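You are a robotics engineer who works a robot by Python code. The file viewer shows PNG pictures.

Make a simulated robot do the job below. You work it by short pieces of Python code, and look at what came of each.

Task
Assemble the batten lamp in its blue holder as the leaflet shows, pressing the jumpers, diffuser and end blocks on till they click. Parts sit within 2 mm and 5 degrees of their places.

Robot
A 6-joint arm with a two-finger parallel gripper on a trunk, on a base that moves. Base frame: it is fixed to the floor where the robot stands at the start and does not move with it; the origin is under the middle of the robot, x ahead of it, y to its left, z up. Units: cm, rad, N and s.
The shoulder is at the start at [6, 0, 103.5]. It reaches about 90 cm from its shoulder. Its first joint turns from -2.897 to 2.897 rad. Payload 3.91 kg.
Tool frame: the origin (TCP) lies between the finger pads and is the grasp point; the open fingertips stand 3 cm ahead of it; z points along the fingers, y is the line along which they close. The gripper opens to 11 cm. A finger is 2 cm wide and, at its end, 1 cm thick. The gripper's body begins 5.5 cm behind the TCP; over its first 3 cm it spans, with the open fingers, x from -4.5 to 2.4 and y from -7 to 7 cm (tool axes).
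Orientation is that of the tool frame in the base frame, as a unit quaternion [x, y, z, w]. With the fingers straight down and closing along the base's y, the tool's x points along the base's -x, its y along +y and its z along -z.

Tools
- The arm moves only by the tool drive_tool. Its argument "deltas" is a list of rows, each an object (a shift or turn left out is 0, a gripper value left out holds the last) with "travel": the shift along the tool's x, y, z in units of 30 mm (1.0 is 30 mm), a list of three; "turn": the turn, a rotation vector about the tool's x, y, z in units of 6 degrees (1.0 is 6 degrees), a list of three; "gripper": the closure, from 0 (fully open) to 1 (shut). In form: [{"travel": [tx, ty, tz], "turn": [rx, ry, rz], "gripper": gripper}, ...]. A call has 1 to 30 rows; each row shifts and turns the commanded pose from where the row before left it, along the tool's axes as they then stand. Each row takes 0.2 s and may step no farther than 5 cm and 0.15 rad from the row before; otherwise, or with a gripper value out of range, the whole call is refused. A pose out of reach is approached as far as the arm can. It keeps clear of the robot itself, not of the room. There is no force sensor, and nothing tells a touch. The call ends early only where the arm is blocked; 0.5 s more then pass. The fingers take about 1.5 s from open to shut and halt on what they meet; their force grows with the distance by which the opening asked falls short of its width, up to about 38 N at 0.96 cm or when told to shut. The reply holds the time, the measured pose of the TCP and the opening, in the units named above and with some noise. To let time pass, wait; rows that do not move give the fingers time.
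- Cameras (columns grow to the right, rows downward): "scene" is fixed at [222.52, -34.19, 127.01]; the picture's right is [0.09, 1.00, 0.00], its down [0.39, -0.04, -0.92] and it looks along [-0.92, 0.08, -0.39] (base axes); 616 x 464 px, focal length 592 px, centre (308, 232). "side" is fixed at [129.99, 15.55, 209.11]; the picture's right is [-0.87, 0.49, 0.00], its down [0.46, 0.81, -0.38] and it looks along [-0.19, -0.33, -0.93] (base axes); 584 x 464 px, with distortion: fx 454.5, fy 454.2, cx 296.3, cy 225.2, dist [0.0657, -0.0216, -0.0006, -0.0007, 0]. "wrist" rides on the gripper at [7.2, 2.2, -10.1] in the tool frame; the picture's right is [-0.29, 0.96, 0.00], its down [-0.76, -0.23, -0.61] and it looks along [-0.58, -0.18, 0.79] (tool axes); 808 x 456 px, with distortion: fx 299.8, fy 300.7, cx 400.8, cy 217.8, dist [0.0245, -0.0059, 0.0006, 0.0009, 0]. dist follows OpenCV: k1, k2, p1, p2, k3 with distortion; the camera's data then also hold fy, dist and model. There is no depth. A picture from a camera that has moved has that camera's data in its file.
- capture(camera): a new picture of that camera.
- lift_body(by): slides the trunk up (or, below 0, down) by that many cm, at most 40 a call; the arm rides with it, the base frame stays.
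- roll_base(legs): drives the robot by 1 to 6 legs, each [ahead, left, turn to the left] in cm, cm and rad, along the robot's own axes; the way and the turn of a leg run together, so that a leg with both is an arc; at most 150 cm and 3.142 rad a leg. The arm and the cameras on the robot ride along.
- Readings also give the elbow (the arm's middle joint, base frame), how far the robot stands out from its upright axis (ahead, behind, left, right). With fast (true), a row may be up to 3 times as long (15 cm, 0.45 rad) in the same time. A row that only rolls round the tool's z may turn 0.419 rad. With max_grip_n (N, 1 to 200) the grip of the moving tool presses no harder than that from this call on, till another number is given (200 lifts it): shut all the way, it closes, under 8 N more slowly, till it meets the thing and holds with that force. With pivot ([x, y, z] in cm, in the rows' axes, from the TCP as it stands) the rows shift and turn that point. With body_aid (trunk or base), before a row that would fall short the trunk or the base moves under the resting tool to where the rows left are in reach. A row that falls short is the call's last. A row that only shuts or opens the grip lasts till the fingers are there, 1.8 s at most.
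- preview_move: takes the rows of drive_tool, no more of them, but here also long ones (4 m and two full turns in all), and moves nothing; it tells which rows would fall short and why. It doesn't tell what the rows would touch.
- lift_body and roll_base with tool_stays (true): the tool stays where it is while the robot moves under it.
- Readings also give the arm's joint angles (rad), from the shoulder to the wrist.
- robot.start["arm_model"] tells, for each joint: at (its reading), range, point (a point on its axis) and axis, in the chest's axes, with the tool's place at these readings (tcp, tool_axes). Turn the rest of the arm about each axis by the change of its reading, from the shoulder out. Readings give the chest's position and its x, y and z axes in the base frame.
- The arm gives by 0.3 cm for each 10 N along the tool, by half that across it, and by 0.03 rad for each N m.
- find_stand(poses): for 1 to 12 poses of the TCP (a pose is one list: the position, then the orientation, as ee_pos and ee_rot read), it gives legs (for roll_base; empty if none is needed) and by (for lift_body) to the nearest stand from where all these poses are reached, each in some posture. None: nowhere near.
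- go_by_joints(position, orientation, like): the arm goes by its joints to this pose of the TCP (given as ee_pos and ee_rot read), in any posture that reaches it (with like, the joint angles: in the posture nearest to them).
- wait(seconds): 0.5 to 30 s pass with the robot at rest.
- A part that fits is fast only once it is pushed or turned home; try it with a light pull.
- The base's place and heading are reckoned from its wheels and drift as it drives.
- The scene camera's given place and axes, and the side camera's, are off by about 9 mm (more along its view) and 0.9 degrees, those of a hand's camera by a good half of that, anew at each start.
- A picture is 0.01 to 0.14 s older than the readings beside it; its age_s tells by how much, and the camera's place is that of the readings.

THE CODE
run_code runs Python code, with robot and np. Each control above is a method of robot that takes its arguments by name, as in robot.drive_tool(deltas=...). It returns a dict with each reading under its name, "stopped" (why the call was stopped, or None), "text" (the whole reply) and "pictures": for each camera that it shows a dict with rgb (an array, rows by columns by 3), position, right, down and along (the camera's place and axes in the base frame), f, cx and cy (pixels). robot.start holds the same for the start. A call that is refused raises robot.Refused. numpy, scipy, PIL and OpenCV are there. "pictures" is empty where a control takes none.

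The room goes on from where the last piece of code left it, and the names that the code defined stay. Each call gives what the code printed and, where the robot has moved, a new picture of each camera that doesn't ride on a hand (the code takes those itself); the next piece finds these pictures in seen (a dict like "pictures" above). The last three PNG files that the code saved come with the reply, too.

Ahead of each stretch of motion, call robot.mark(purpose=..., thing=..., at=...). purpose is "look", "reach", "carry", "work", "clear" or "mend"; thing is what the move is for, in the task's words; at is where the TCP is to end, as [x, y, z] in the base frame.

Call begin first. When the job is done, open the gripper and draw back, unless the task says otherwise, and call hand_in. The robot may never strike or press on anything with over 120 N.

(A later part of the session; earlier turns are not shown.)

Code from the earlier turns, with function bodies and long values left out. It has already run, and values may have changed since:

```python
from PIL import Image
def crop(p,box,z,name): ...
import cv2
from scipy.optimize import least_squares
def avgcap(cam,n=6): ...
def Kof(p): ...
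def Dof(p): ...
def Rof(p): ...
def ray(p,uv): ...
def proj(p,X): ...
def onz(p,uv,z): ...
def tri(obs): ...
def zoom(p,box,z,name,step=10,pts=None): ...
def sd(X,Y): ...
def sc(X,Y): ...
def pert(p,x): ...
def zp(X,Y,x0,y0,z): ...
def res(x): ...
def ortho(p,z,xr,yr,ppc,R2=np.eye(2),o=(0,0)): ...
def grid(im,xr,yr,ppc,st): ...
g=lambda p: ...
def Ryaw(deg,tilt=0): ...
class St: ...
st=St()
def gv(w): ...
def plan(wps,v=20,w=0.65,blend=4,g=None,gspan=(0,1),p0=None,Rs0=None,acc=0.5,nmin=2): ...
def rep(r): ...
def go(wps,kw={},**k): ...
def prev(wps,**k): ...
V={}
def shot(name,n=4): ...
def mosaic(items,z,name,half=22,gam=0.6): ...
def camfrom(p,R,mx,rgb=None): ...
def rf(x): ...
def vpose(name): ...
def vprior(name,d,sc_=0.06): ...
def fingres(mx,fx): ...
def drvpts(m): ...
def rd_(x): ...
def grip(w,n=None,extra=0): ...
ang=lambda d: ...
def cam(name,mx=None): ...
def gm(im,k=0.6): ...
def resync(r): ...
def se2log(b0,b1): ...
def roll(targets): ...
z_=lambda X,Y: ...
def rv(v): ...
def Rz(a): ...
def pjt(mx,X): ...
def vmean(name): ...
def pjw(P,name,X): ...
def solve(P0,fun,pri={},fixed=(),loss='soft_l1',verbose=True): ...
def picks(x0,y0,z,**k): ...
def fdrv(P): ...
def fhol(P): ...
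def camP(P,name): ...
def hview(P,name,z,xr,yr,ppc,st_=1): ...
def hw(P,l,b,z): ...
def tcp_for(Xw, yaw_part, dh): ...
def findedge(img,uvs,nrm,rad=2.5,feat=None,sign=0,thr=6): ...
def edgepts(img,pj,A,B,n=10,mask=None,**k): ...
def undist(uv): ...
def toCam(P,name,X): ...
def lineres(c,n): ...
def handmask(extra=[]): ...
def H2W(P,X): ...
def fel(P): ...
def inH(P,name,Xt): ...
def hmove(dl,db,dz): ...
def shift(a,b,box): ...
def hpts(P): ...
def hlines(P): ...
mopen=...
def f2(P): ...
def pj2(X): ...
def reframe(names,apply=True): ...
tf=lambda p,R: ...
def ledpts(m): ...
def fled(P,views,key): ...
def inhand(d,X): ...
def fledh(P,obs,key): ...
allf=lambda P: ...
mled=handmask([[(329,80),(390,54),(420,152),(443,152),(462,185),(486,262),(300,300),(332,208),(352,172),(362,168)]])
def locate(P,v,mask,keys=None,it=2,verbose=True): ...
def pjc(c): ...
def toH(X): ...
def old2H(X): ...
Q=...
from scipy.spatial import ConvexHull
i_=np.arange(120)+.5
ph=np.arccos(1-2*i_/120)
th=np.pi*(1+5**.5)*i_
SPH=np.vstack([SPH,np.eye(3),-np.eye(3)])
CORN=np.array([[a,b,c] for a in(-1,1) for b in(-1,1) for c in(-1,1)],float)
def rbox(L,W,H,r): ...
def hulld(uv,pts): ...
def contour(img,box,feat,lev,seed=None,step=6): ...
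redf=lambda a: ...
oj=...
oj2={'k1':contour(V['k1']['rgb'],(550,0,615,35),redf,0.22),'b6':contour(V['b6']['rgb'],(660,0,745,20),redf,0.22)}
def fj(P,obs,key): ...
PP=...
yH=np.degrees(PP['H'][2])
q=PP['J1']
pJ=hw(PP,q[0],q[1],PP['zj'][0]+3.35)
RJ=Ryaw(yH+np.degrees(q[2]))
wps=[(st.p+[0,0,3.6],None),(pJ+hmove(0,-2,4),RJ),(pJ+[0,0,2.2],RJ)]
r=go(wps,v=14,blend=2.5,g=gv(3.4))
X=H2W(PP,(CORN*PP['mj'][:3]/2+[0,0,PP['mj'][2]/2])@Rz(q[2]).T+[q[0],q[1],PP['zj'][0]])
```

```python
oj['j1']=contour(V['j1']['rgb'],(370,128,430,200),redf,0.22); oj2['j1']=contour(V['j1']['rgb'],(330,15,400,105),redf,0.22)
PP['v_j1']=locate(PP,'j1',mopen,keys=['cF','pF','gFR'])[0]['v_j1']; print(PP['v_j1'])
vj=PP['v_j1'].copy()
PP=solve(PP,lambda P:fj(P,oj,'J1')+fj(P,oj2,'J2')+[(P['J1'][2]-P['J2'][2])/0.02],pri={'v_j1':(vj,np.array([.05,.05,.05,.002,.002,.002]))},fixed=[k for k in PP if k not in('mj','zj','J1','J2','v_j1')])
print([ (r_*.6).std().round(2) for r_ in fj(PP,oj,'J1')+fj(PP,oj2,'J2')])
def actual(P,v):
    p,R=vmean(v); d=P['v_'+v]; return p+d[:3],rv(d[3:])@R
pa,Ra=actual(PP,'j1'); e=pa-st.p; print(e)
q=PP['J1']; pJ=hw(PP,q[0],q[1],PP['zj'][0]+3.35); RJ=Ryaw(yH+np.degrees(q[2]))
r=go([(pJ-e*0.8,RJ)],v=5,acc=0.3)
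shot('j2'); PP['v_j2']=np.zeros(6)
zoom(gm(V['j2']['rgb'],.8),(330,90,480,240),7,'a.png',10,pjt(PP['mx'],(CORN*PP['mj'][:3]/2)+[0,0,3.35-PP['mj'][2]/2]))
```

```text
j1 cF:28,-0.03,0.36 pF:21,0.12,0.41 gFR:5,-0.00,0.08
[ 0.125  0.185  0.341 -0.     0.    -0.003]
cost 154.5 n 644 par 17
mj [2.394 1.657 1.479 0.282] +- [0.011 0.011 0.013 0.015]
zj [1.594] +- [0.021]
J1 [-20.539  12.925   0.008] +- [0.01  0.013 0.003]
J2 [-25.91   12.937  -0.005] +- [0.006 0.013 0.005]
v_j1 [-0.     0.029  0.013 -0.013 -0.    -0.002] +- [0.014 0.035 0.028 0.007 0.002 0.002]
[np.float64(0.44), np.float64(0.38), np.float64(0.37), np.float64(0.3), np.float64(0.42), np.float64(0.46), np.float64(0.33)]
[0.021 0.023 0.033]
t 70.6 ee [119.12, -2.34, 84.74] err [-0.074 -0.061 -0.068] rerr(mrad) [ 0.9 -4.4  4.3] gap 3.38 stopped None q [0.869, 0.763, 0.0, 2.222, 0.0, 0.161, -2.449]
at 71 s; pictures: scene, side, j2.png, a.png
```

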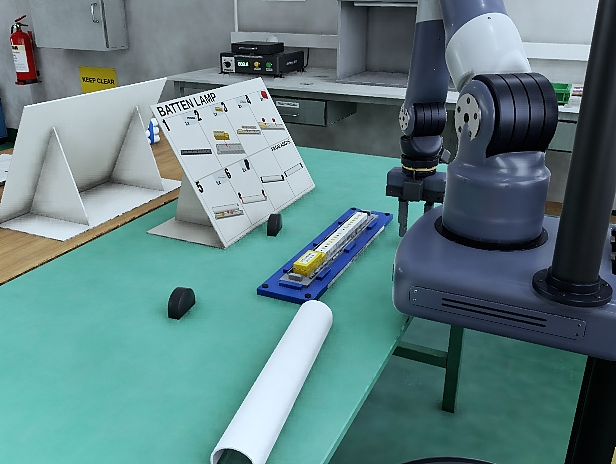

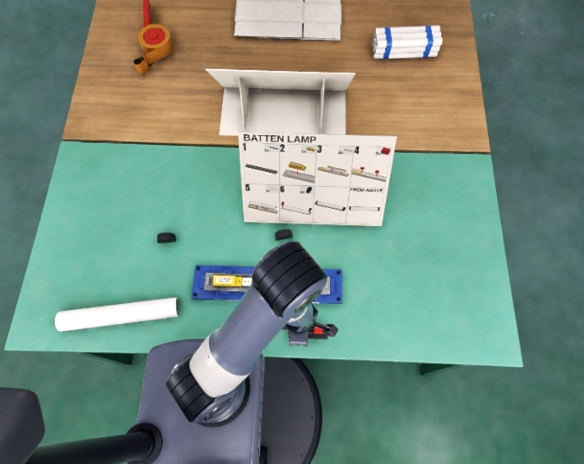

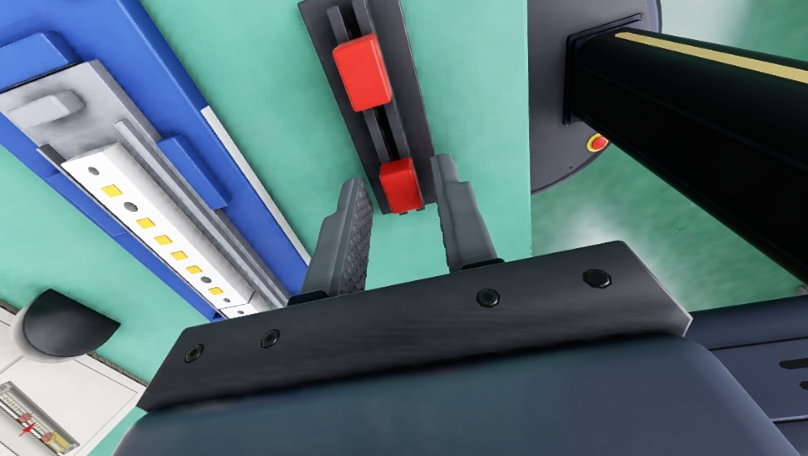

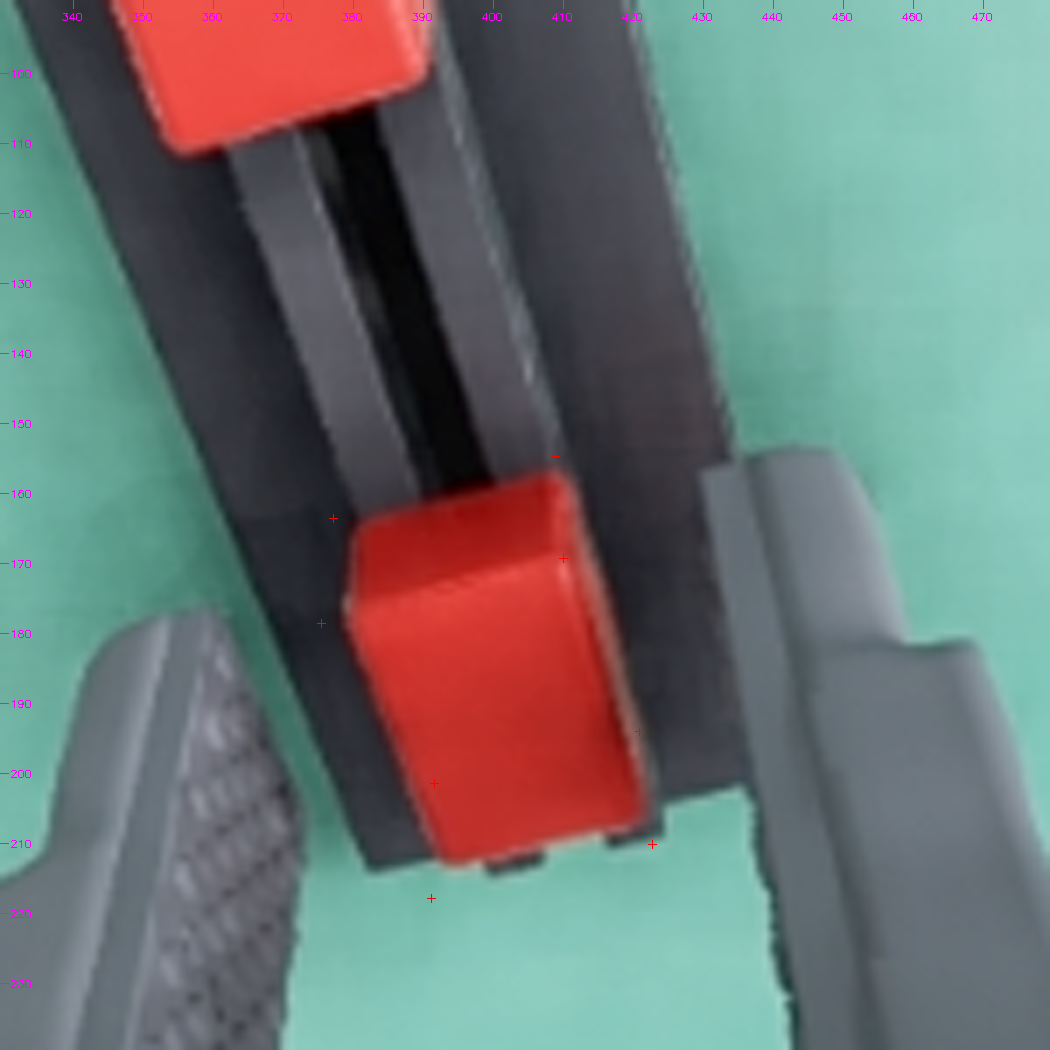

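```python
def solve(P0,fun,pri={},fixed=(),verbose=True,free=None):
    P0={k:np.atleast_1d(np.array(v,float)) for k,v in P0.items()}
    keys=[k for k in P0 if k not in fixed] if free is None else list(free); idx=np.cumsum([0]+[len(P0[k]) for k in keys])
    def un(x):
        P=dict(P0)
        for k,a,b in zip(keys,idx,idx[1:]): P[k]=x[a:b]
        return P
    vs=np.array([.06,.06,.06,.002,.002,.003])
    def f(x):
        P=un(x); r=np.concatenate([np.ravel(a) for a in fun(P)]); r=r*np.sqrt(2/(np.sqrt(1+(r/1.5)**2)+1))
        return np.concatenate([r]+[P[k]/vs for k in keys if k.startswith('v_') and k not in pri]+[np.ravel((P[k]-m)/sg) for k,(m,sg) in pri.items()])
    o=least_squares(f,np.concatenate([P0[k] for k in keys]),x_scale='jac',max_nfev=60)
    S=un(np.sqrt(np.abs(np.diag(np.linalg.pinv(o.jac.T@o.jac))))); P=un(o.x)
    if verbose:
        print('cost',round(o.cost,1),'n',len(o.fun),'par',len(o.x))
        for k in keys: print(k,P[k].round(4),'+-',S[k].round(4))
    return P
oj['j2']=contour(V['j2']['rgb'],(370,148,430,222),redf,0.22); oj2['j2']=contour(V['j2']['rgb'],(322,22,402,120),redf,0.22)
PP['v_j1']=np.zeros(6)
fjj=lambda P:[r_/2 for r_ in fj(P,oj,'J1')+fj(P,oj2,'J2')]
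PP=solve(PP,fjj,free=['mj','zj','J1','J2','v_j1','v_j2'])
print([ (r_*1.2).std().round(2) for r_ in fjj(PP)])
def inT(P,v,Xh):
    p,R=actual(P,v); return (H2W(P,Xh)-p)@R
print(inT(PP,'j2',[[*PP['J1'][:2],PP['zj'][0]],[*PP['J1'][:2],PP['zj'][0]+PP['mj'][2]]]))
```

```text
cost 57.6 n 894 par 23
mj [2.391 1.664 1.471 0.275] +- [0.013 0.011 0.02  0.018]
zj [1.594] +- [0.032]
J1 [-20.54   12.927   0.005] +- [0.016 0.021 0.006]
J2 [-25.902  12.935  -0.004] +- [0.009 0.021 0.006]
v_j1 [ 0.004 -0.031 -0.008 -0.001 -0.001 -0.001] +- [0.019 0.025 0.035 0.002 0.002 0.002]
v_j2 [ 0.031 -0.014  0.072 -0.001 -0.001 -0.001] +- [0.017 0.024 0.03  0.002 0.002 0.002]
[np.float64(0.46), np.float64(0.42), np.float64(0.39), np.float64(0.3), np.float64(0.49), np.float64(0.42), np.float64(0.44), np.float64(0.3), np.float64(0.33)]
[[0.031 0.057 3.377]
 [0.026 0.059 1.906]]
at 71 s; pictures: none, as the robot has not moved
```

```python
r=grip(0,38)
shot('j3')
# holes as seen after the first board was let go
Q,E=locate(PP,'a7',handmask([[(329,80),(390,54),(450,260),(400,280)],[(335,175),(378,205),(365,300),(280,310),(310,220)],[(424,148),(465,146),(485,180),(512,262),(448,275)]]))
PP['v_a7']=Q['v_a7']
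zoom(V['a7'],(395,215,465,290),12,'a.png',10)
zoom(gm(V['j3']['rgb'],.8),(330,90,480,240),7,'b.png',10)
```

```text
t 71.4 ee [119.17, -2.21, 84.9] err [-0.024  0.069  0.092] rerr(mrad) [ 0.9 -4.4  4.3] gap 1.5 stopped None q [0.873, 0.761, 0.0, 2.224, -0.002, 0.161, -2.45]
a7 cF:12,-0.01,0.15 cB:25,-0.06,0.22 pF:20,0.06,0.09 pB:17,0.09,0.10 gFM:5,-0.01,0.11 gBM:5,-0.00,0.07
at 71 s; pictures: scene, side, j3.png, a.png, b.png
```

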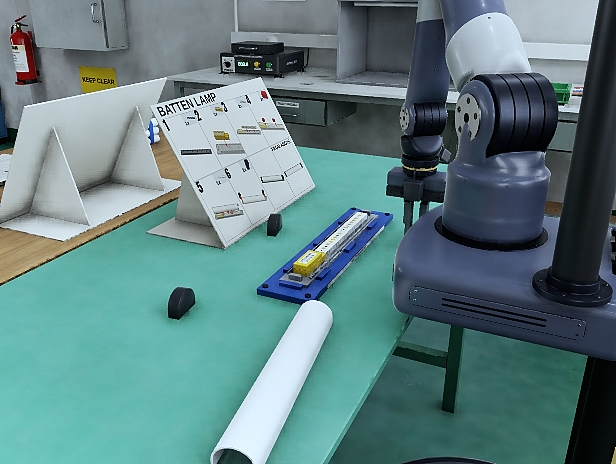

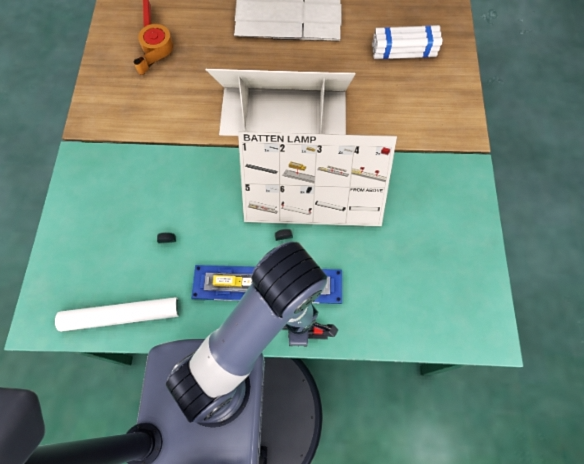

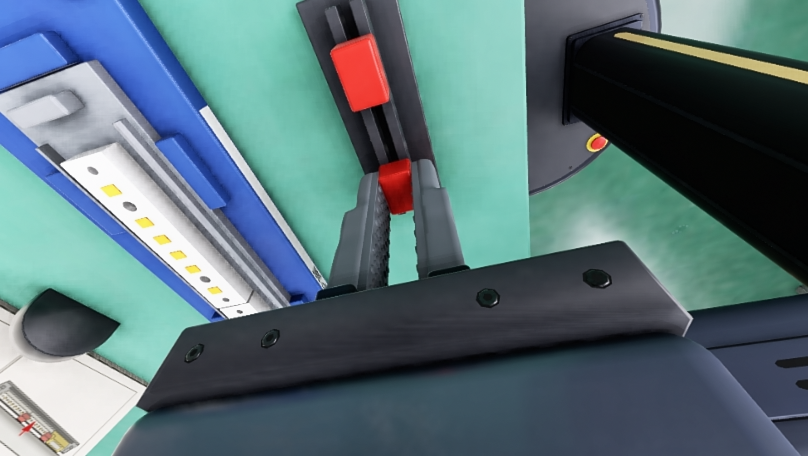

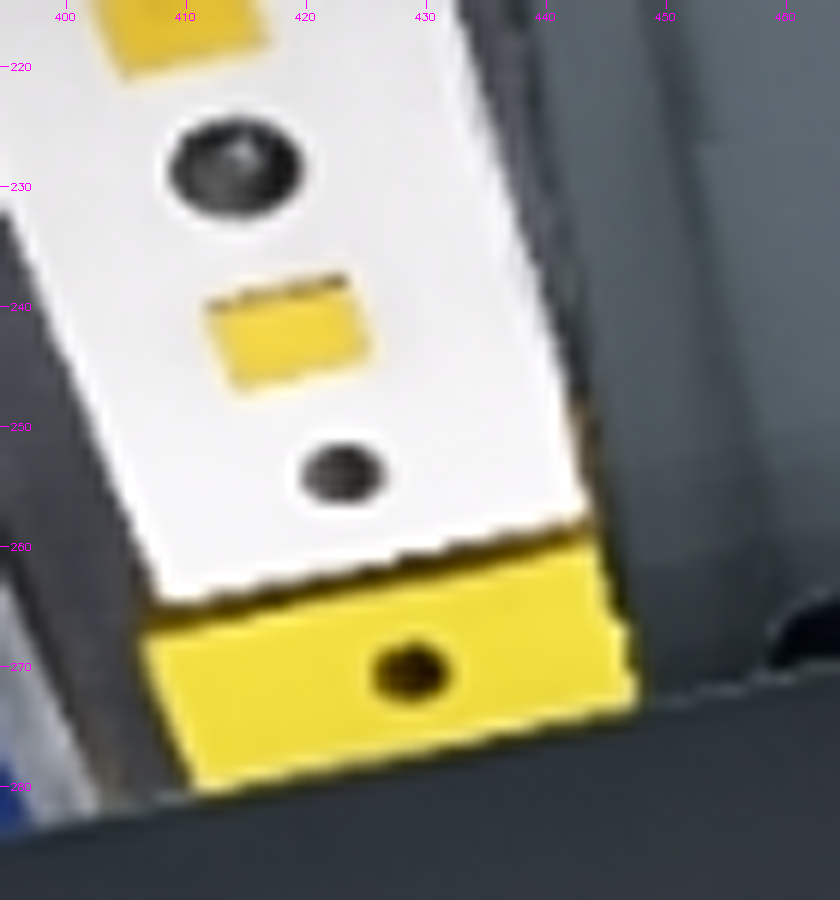

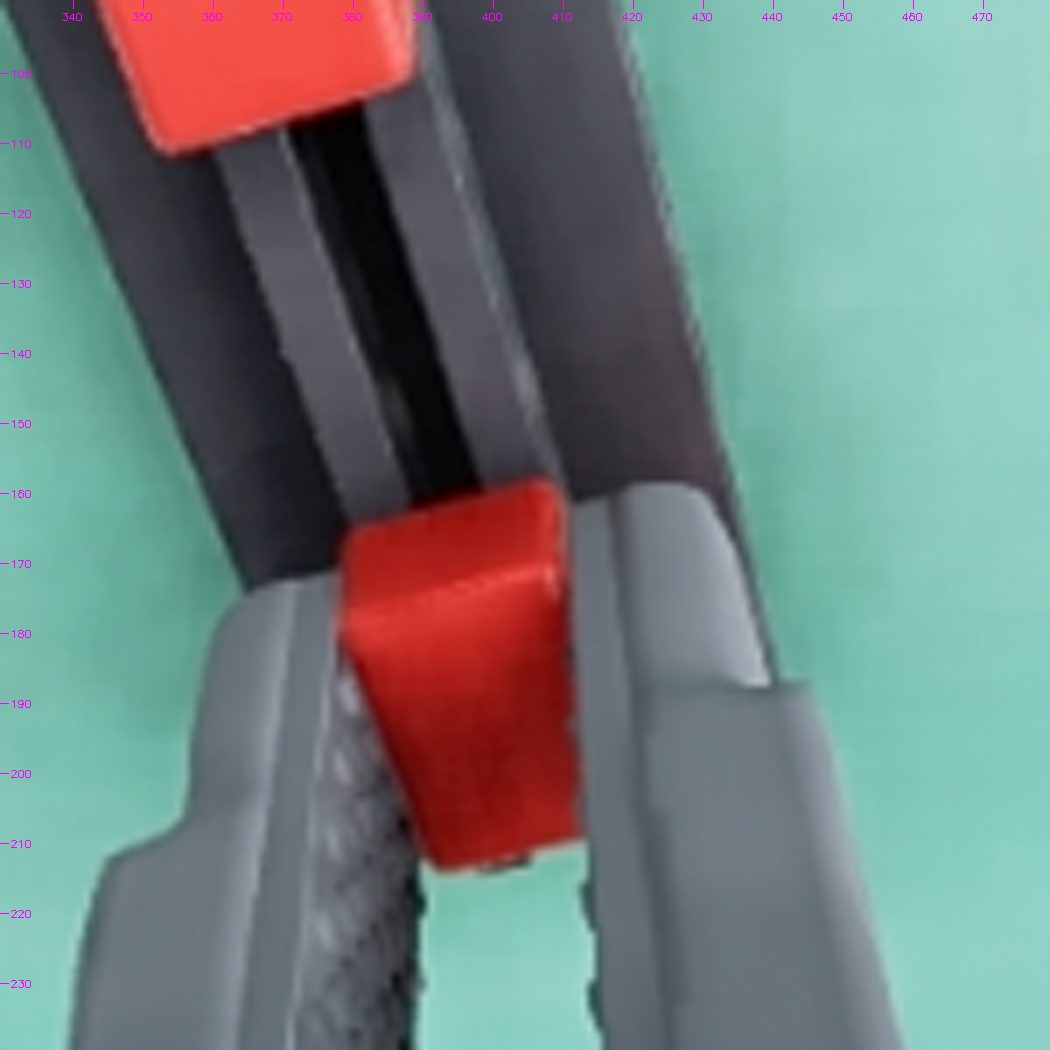

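```python
def jcont(v):
    c=contour(V[v]['rgb'],(368,145,425,225),redf,0.22); return c[~((c[:,0]>408.5)&(c[:,1]>164))]
def fitj(v,init=(0,0,3.37,0,0,0),verbose=True):
    c=jcont(v); X=rbox(*PP['mj'])
    P=solve(dict(d=init),lambda P:[hulld(pjt(PP['mx'],inhand(P['d'],X)),c)/0.8],pri=dict(d=(np.array(init),np.array([1,.05,.05,.005,.02,.005]))),verbose=verbose); return P['d']
dj=fitj('j3')
ztop=PP['hz'][0]+PP['ml'][2]
hs=toH(onz(camP(PP,'a7'),[zp(343,473,395,215,12),zp(412,672,395,215,12),zp(236,167,395,215,12)],PP['zt'][0]+ztop)); print(hs)
hc=hs[:2].mean(0)
pL,Rt=tcp_for(hw(PP,hc[0],hc[1],ztop),PP['H'][2]+np.pi,dj); print(pL)
robot.mark(purpose='carry',thing='jumper',at=pL.tolist())
r=go([(st.p+[0,0,3.2],None),(st.p+hmove(2,-5,5),Rt),(pL+hmove(-1.5,.5,4.5),Rt),(pL+[0,0,2.0],Rt)],v=14,blend=2.5)
shot('j4'); print(fitj('j4'))
mj_=handmask([[(355,168),(374,158),(412,152),(436,154),(450,185),(474,265),(312,300),(338,208)]])
Q,E=locate(PP,'j4',mj_); Xj=inhand(dj,[[.7,0,0],[0,0,0],[-.7,0,0]]); print(inH(Q,'j4',Xj),hc)
zoom(V['j4'],(330,70,480,260),6,'a.png',10)
zoom(avgcap('scene'),(285,200,365,280),12,'b.png',10)
```

```text
cost 4.5 n 73 par 6
d [ 0.037  0.001  3.359  0.001 -0.    -0.   ] +- [0.028 0.012 0.04  0.005 0.018 0.005]
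[[-4.733  0.023  2.911]
 [-3.225  0.022  2.911]
 [-6.796  0.02   2.911]]
[126.56  -21.958  86.16 ]
t 74.5 ee [126.63, -22.12, 88.3] err [ 0.07  -0.162  0.14 ] rerr(mrad) [-2.5 -1.4  3.3] gap 1.5 stopped None q [0.091, 0.66, 0.0, 2.112, 0.005, 0.37, -1.665]
cost 5.6 n 73 par 6
d [-0.013 -0.004  3.403  0.002 -0.008  0.001] +- [0.028 0.012 0.04  0.005 0.018 0.005]
[-0.013 -0.004  3.403  0.002 -0.008  0.001]
j4 cF:23,-0.16,0.21 cB:17,-0.18,0.07 pF:30,0.26,0.21 pB:19,0.19,0.10 gFL:5,-0.01,0.12
[[-4.484 -0.074  5.028]
 [-3.784 -0.071  5.029]
 [-3.084 -0.068  5.03 ]] [-3.979  0.022  2.911]
at 74 s; pictures: scene, side, j4.png, a.png, b.png
```

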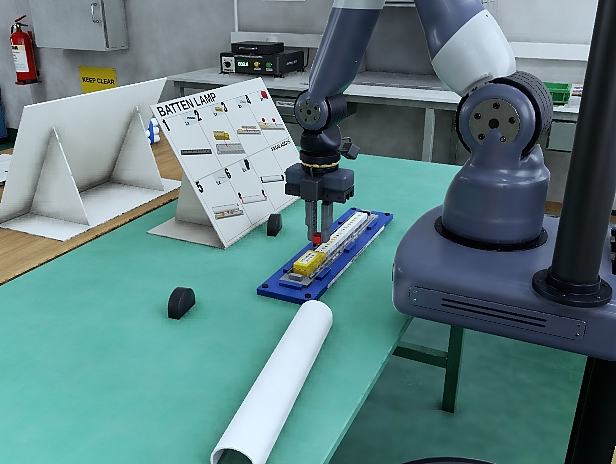

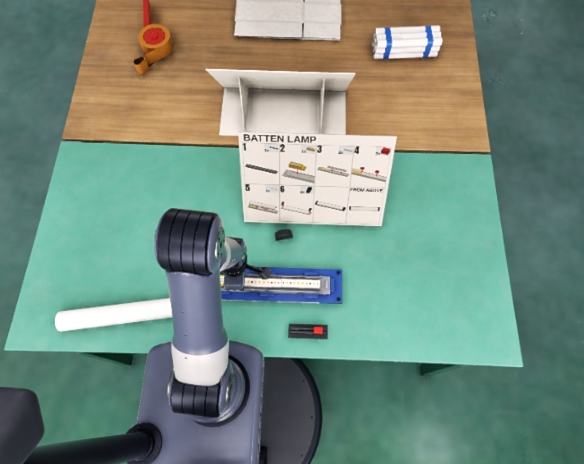

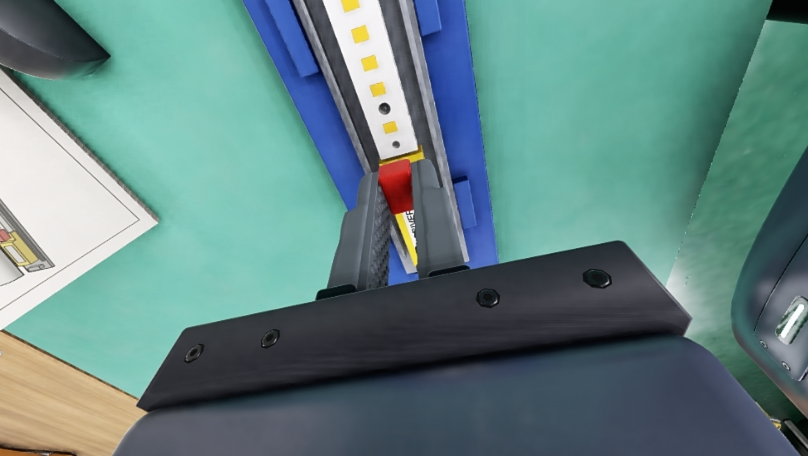

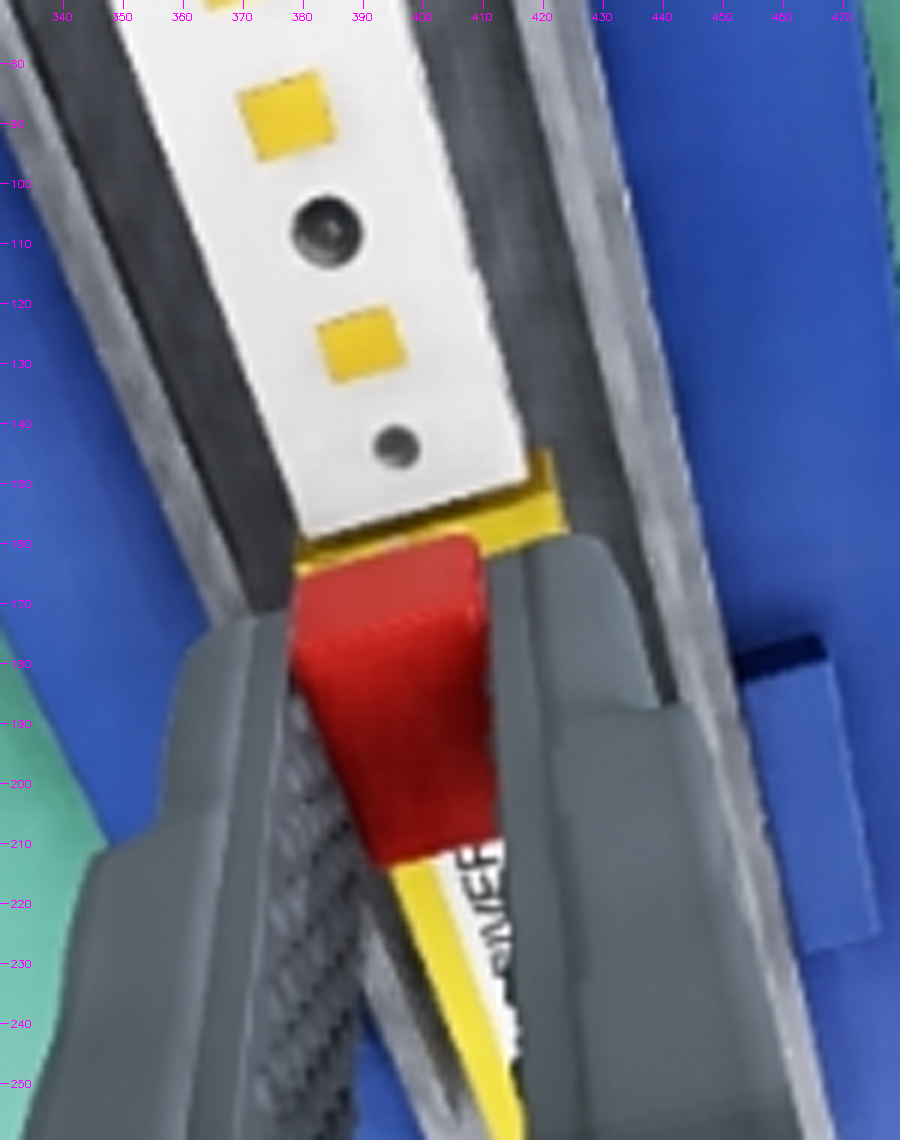

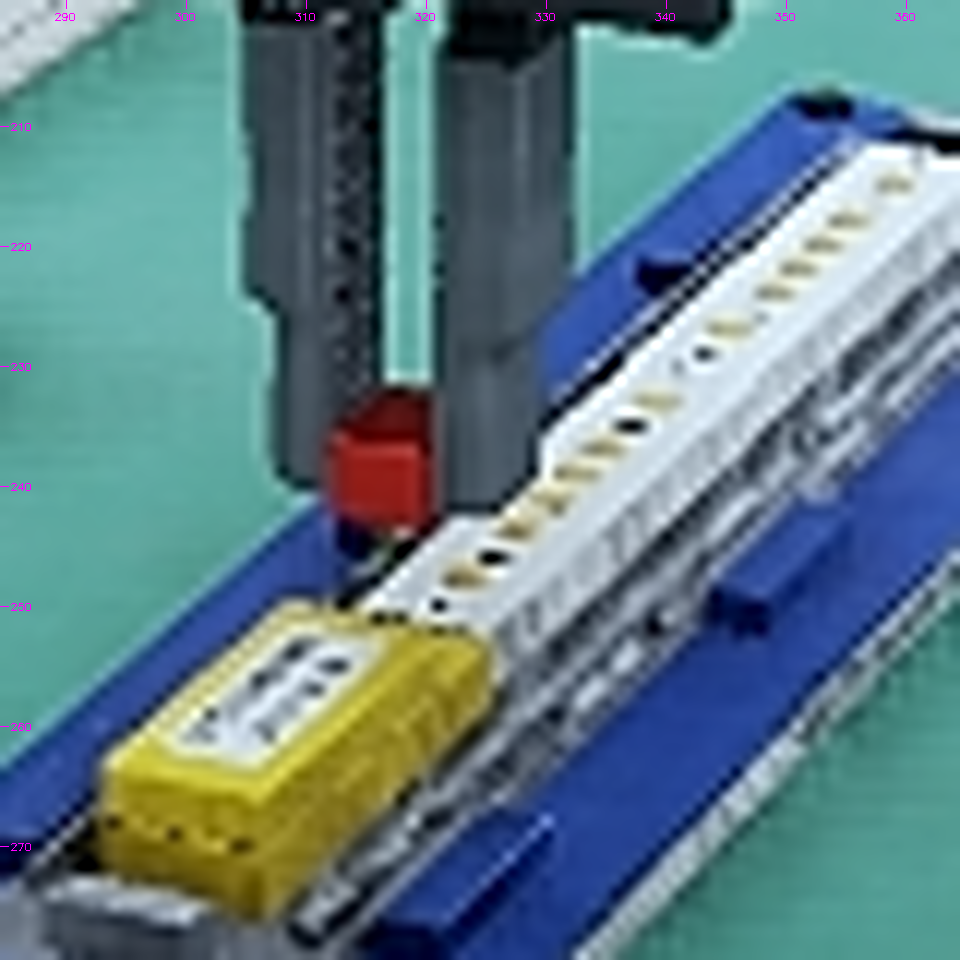

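```python
def blob(img,uv,rad,feat=lambda a:a.mean(2),lev=None):
    u,v=int(round(uv[0])),int(round(uv[1])); R=int(rad+3); a=feat(img[v-R:v+R+1,u-R:u+R+1].astype('f4')); z=6
    a=cv2.resize(a,None,fx=z,fy=z,interpolation=cv2.INTER_LINEAR); bg=np.percentile(a,75); m=(a<(bg-45 if lev is None else lev)).astype('u1')
    cs,_=cv2.findContours(m,cv2.RETR_EXTERNAL,cv2.CHAIN_APPROX_NONE); c=max(cs,key=lambda c:cv2.pointPolygonTest(c,((R+.5)*z,(R+.5)*z),True))
    (x,y),(w,h),an=cv2.fitEllipse(c); return np.array([(x+.5)/z-.5+u-R,(y+.5)/z-.5+v-R]),(w/z,h/z)
def relhole(P,v,uvs,z=None):
    return toH(onz(camP(P,v),uvs,P['zt'][0]+(ztop if z is None else z)))
b1=blob(V['j4']['rgb'],(396,143.5),5); b2=blob(V['j4']['rgb'],(384,108),7); print(b1,b2)
print(relhole(Q,'j4',[b1[0],b2[0],zp(305,540,330,70,6),zp(526,480,330,70,6),zp(550,489,330,70,6)]))
dj4=np.array([0.01,0,3.38,0,0,0]); Xj=inhand(dj4,[[.7,0,0],[0,0,0],[-.7,0,0]]); print(inH(Q,'j4',Xj),Q['v_j4'],actual(Q,'j4')[0]-st.p)
```

```text
(array([395.705, 144.081]), (7.17068354288737, 8.164307912190756)) (array([384.107, 108.177]), (11.983214060465494, 12.590255737304688))
[[-4.762  0.021  2.911]
 [-6.804  0.016  2.911]
 [-4.112 -1.095  2.911]
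 [-4.099  1.089  2.911]
 [-3.946  1.283  2.911]]
[[-4.457 -0.075  5.006]
 [-3.757 -0.072  5.008]
 [-3.057 -0.068  5.009]] [ 0.066 -0.131  0.057  0.004 -0.003  0.002] [ 0.104 -0.189  0.118]
at 74 s; pictures: none, as the robot has not moved
```

```python
tgt=np.array([-4.0,0.02]); c=inH(Q,'j4',Xj)[1]
r=go([(st.p+hmove((tgt[0]-c[0])*.9,(tgt[1]-c[1])*.9,ztop+1.2-c[2]),None)],v=2.5,acc=0.2)
def jcheck(v,dj,lh,lp):
    Q,E=locate(PP,v,mj_); Xj=inhand(dj,[[.7,0,0],[0,0,0],[-.7,0,0]]); out=[]
    for l,rad in((lh,5),(lp,7)):
        uv=pjw(Q,v,H2W(Q,[l,0,ztop]))[0]
        if mj_[int(uv[1])+4,int(uv[0])]: out.append(relhole(Q,v,[blob(V[v]['rgb'],uv,rad)[0]])[0])
    c=inH(Q,v,Xj); print('holes',np.array(out).round(3).tolist(),'jumper',c.round(3).tolist(),'above',round(c[1,2]-ztop,3),'track',actual(Q,v)[0]-st.p)
    return Q,c[1]
shot('j5'); Q,c=jcheck('j5',dj4,-4.75,-6.8)
zoom(V['j5'],(330,70,480,260),6,'a.png',10)
zoom(avgcap('scene'),(295,220,345,270),18,'b.png',10)
```

```text
t 75.3 ee [126.58, -21.86, 87.27] err [ 0.163 -0.087  0.006] rerr(mrad) [-1.1 -3.9  3.3] gap 1.5 stopped None q [0.098, 0.689, 0.0, 2.115, 0.005, 0.337, -1.674]
j5 cF:17,-0.16,0.21 cB:16,-0.20,0.06 pF:26,0.24,0.20 pB:20,0.18,0.12 gFL:5,-0.01,0.09
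holes [[-6.819, 0.016, 2.911]] jumper [[-4.694, 0.126, 4.087], [-3.994, 0.129, 4.089], [-3.294, 0.132, 4.091]] above 1.178 track [ 0.147 -0.08   0.095]
at 75 s; pictures: scene, side, j5.png, a.png, b.png
```

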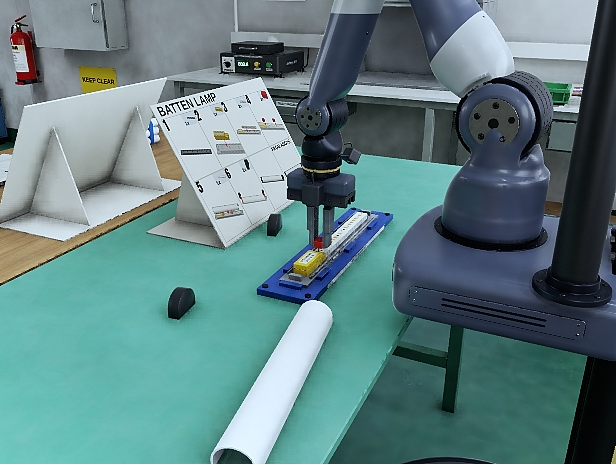

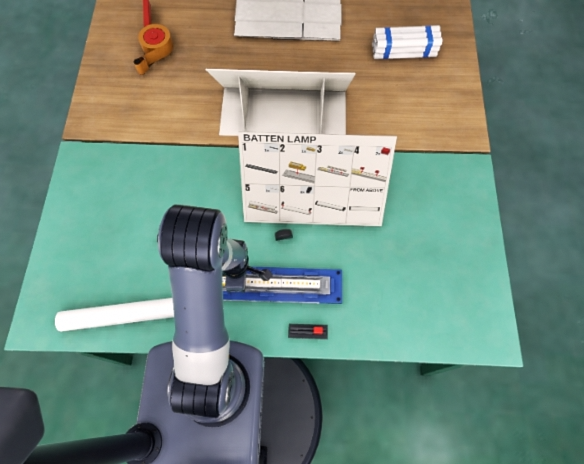

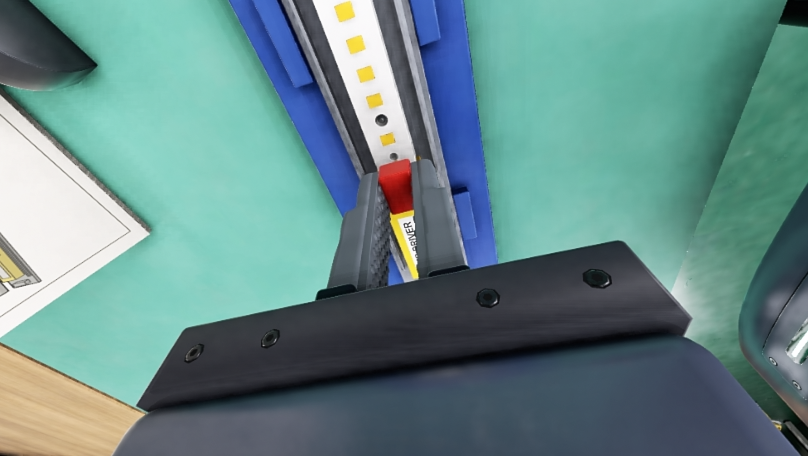

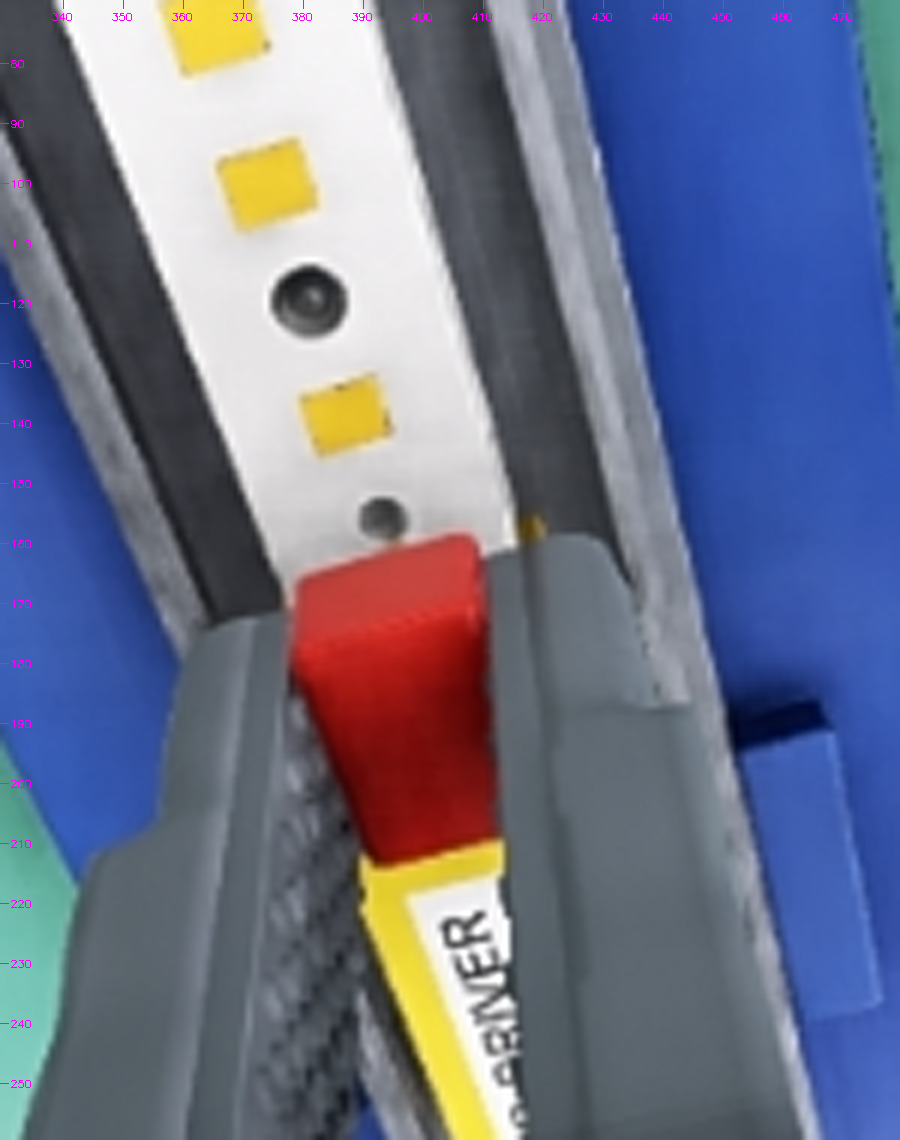

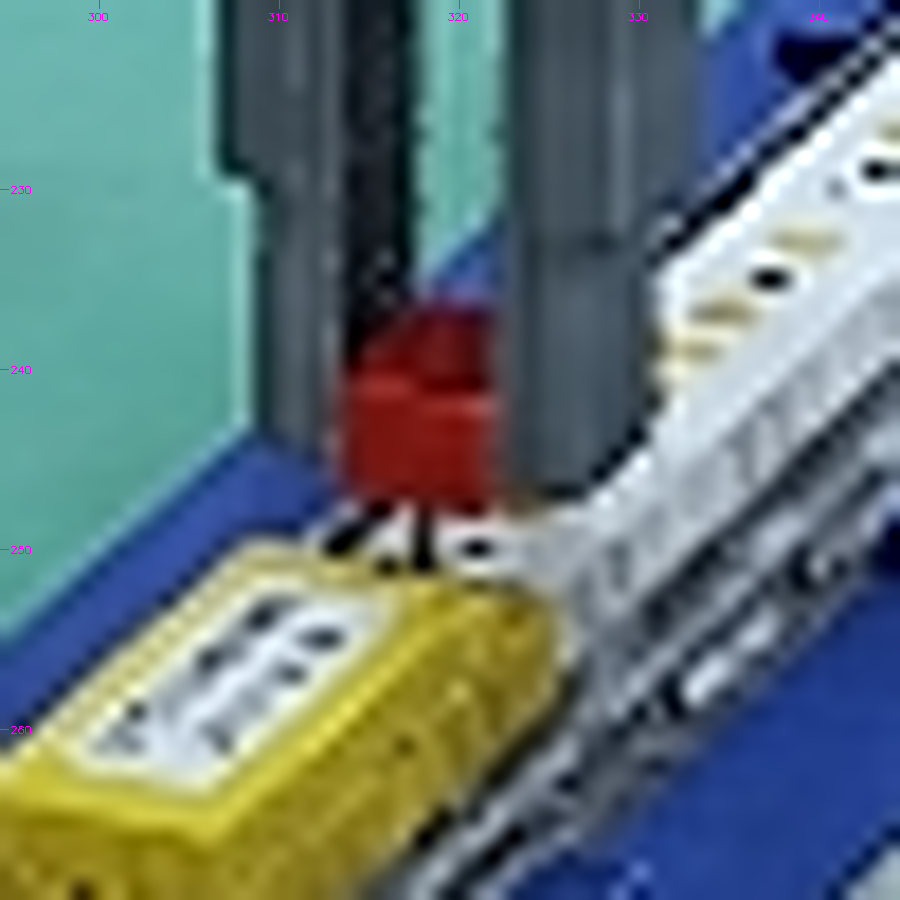

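```python
r=go([(st.p+hmove(tgt[0]-c[0],(tgt[1]-c[1])*.85,-0.22),None)],v=2,acc=0.2)
shot('j6'); Q,c=jcheck('j6',dj4,-4.75,-6.8)
uv=pjw(Q,'j6',H2W(Q,[[-4.76,.02,ztop]])); uv2=pjt(PP['mx'],inhand(dj4,[[.7,0,-.6],[.7,0,-.8],[.7,0,-1.]]))
zoom(V['j6'],(370,135,420,185),16,'a.png',10,np.vstack([uv,uv2]))
```

```text
t 76.0 ee [126.5, -21.94, 87.2] err [ 0.137 -0.092  0.156] rerr(mrad) [-1.1 -3.9  3.3] gap 1.5 stopped None q [0.099, 0.7, 0.0, 2.108, 0.005, 0.332, -1.674]
j6 cF:20,-0.15,0.21 cB:15,-0.21,0.06 pF:26,0.25,0.16 pB:19,0.18,0.08 gFL:5,-0.01,0.08
holes [[-6.826, 0.017, 2.911]] jumper [[-4.738, -0.031, 3.856], [-4.038, -0.028, 3.858], [-3.338, -0.025, 3.859]] above 0.946 track [ 0.081 -0.115  0.084]
at 76 s; pictures: scene, side, j6.png, a.png
```

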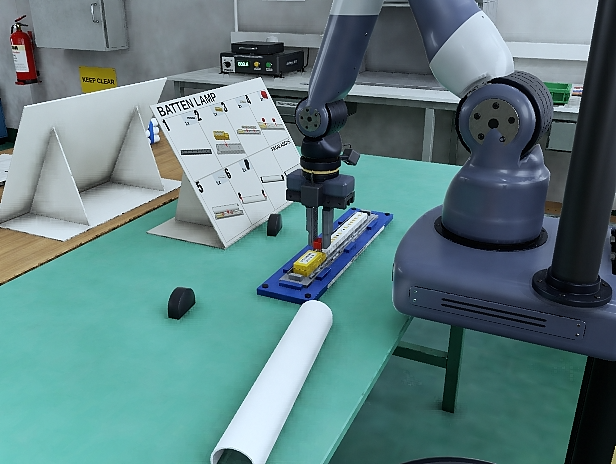

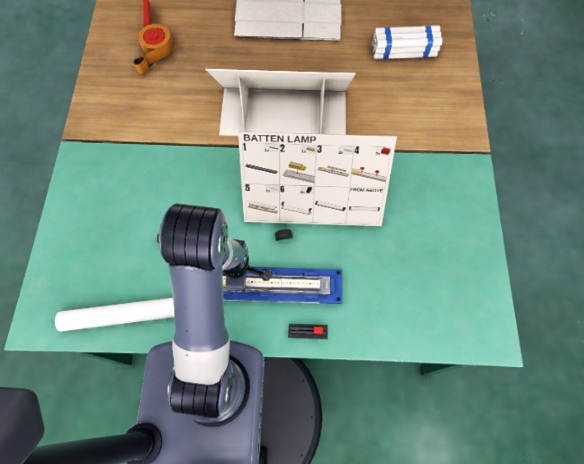

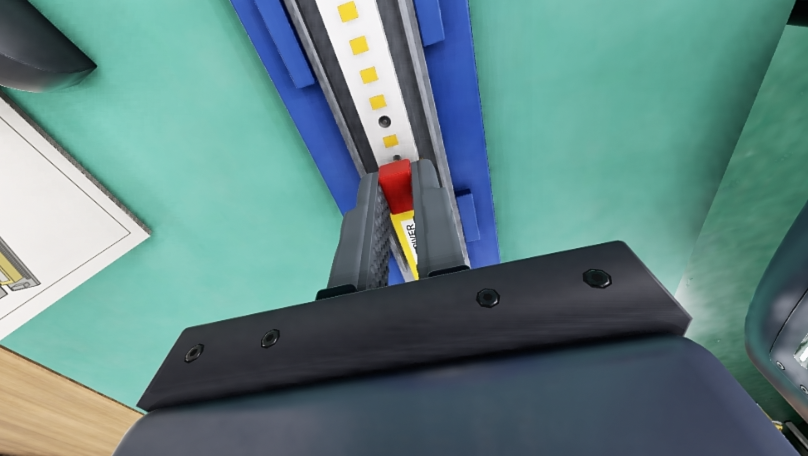

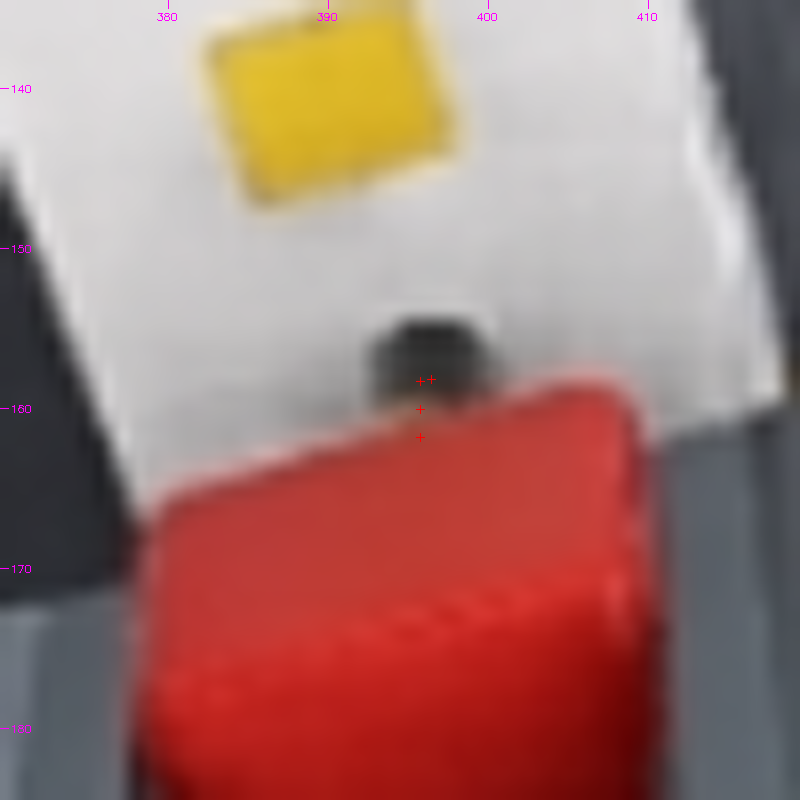

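```python
robot.mark(purpose='work',thing='jumper',at=(st.p+[0,0,-0.95]).tolist())
pseat=st.p+hmove(0.015,0.025,-0.946)
r=go([(pseat+[0,0,-0.5],None)],v=1.8,acc=0.2)
shot('j7'); d7=fitj('j7',dj4,False); print(d7); Q,c=jcheck('j7',dj4,-4.75,-6.8)
print(shift('j6','j7',(382,168,408,190)))
zoom(V['j7'],(330,70,480,260),6,'a.png',10)
zoom(avgcap('scene'),(295,220,345,270),18,'b.png',10)
```

```text
t 77.3 ee [126.52, -21.97, 86.09] err [ 0.131 -0.135  0.492] rerr(mrad) [-0.5 -1.9  3.3] gap 1.5 stopped None q [0.098, 0.733, 0.0, 2.103, 0.003, 0.305, -1.672]
[-0.024  0.015  3.323  0.002  0.008  0.002]
j7 cF:19,-0.14,0.20 cB:16,-0.24,0.04 pF:23,0.27,0.14 pB:19,0.20,0.09 gFL:5,-0.01,0.07
holes [[-6.791, 0.014, 2.911]] jumper [[-4.732, 0.002, 2.942], [-4.032, 0.005, 2.942], [-3.332, 0.008, 2.943]] above 0.031 track [ 0.08  -0.108  0.615]
(array([0.1 , 0.44]), 0.989)
at 77 s; pictures: scene, side, j7.png, a.png, b.png
```

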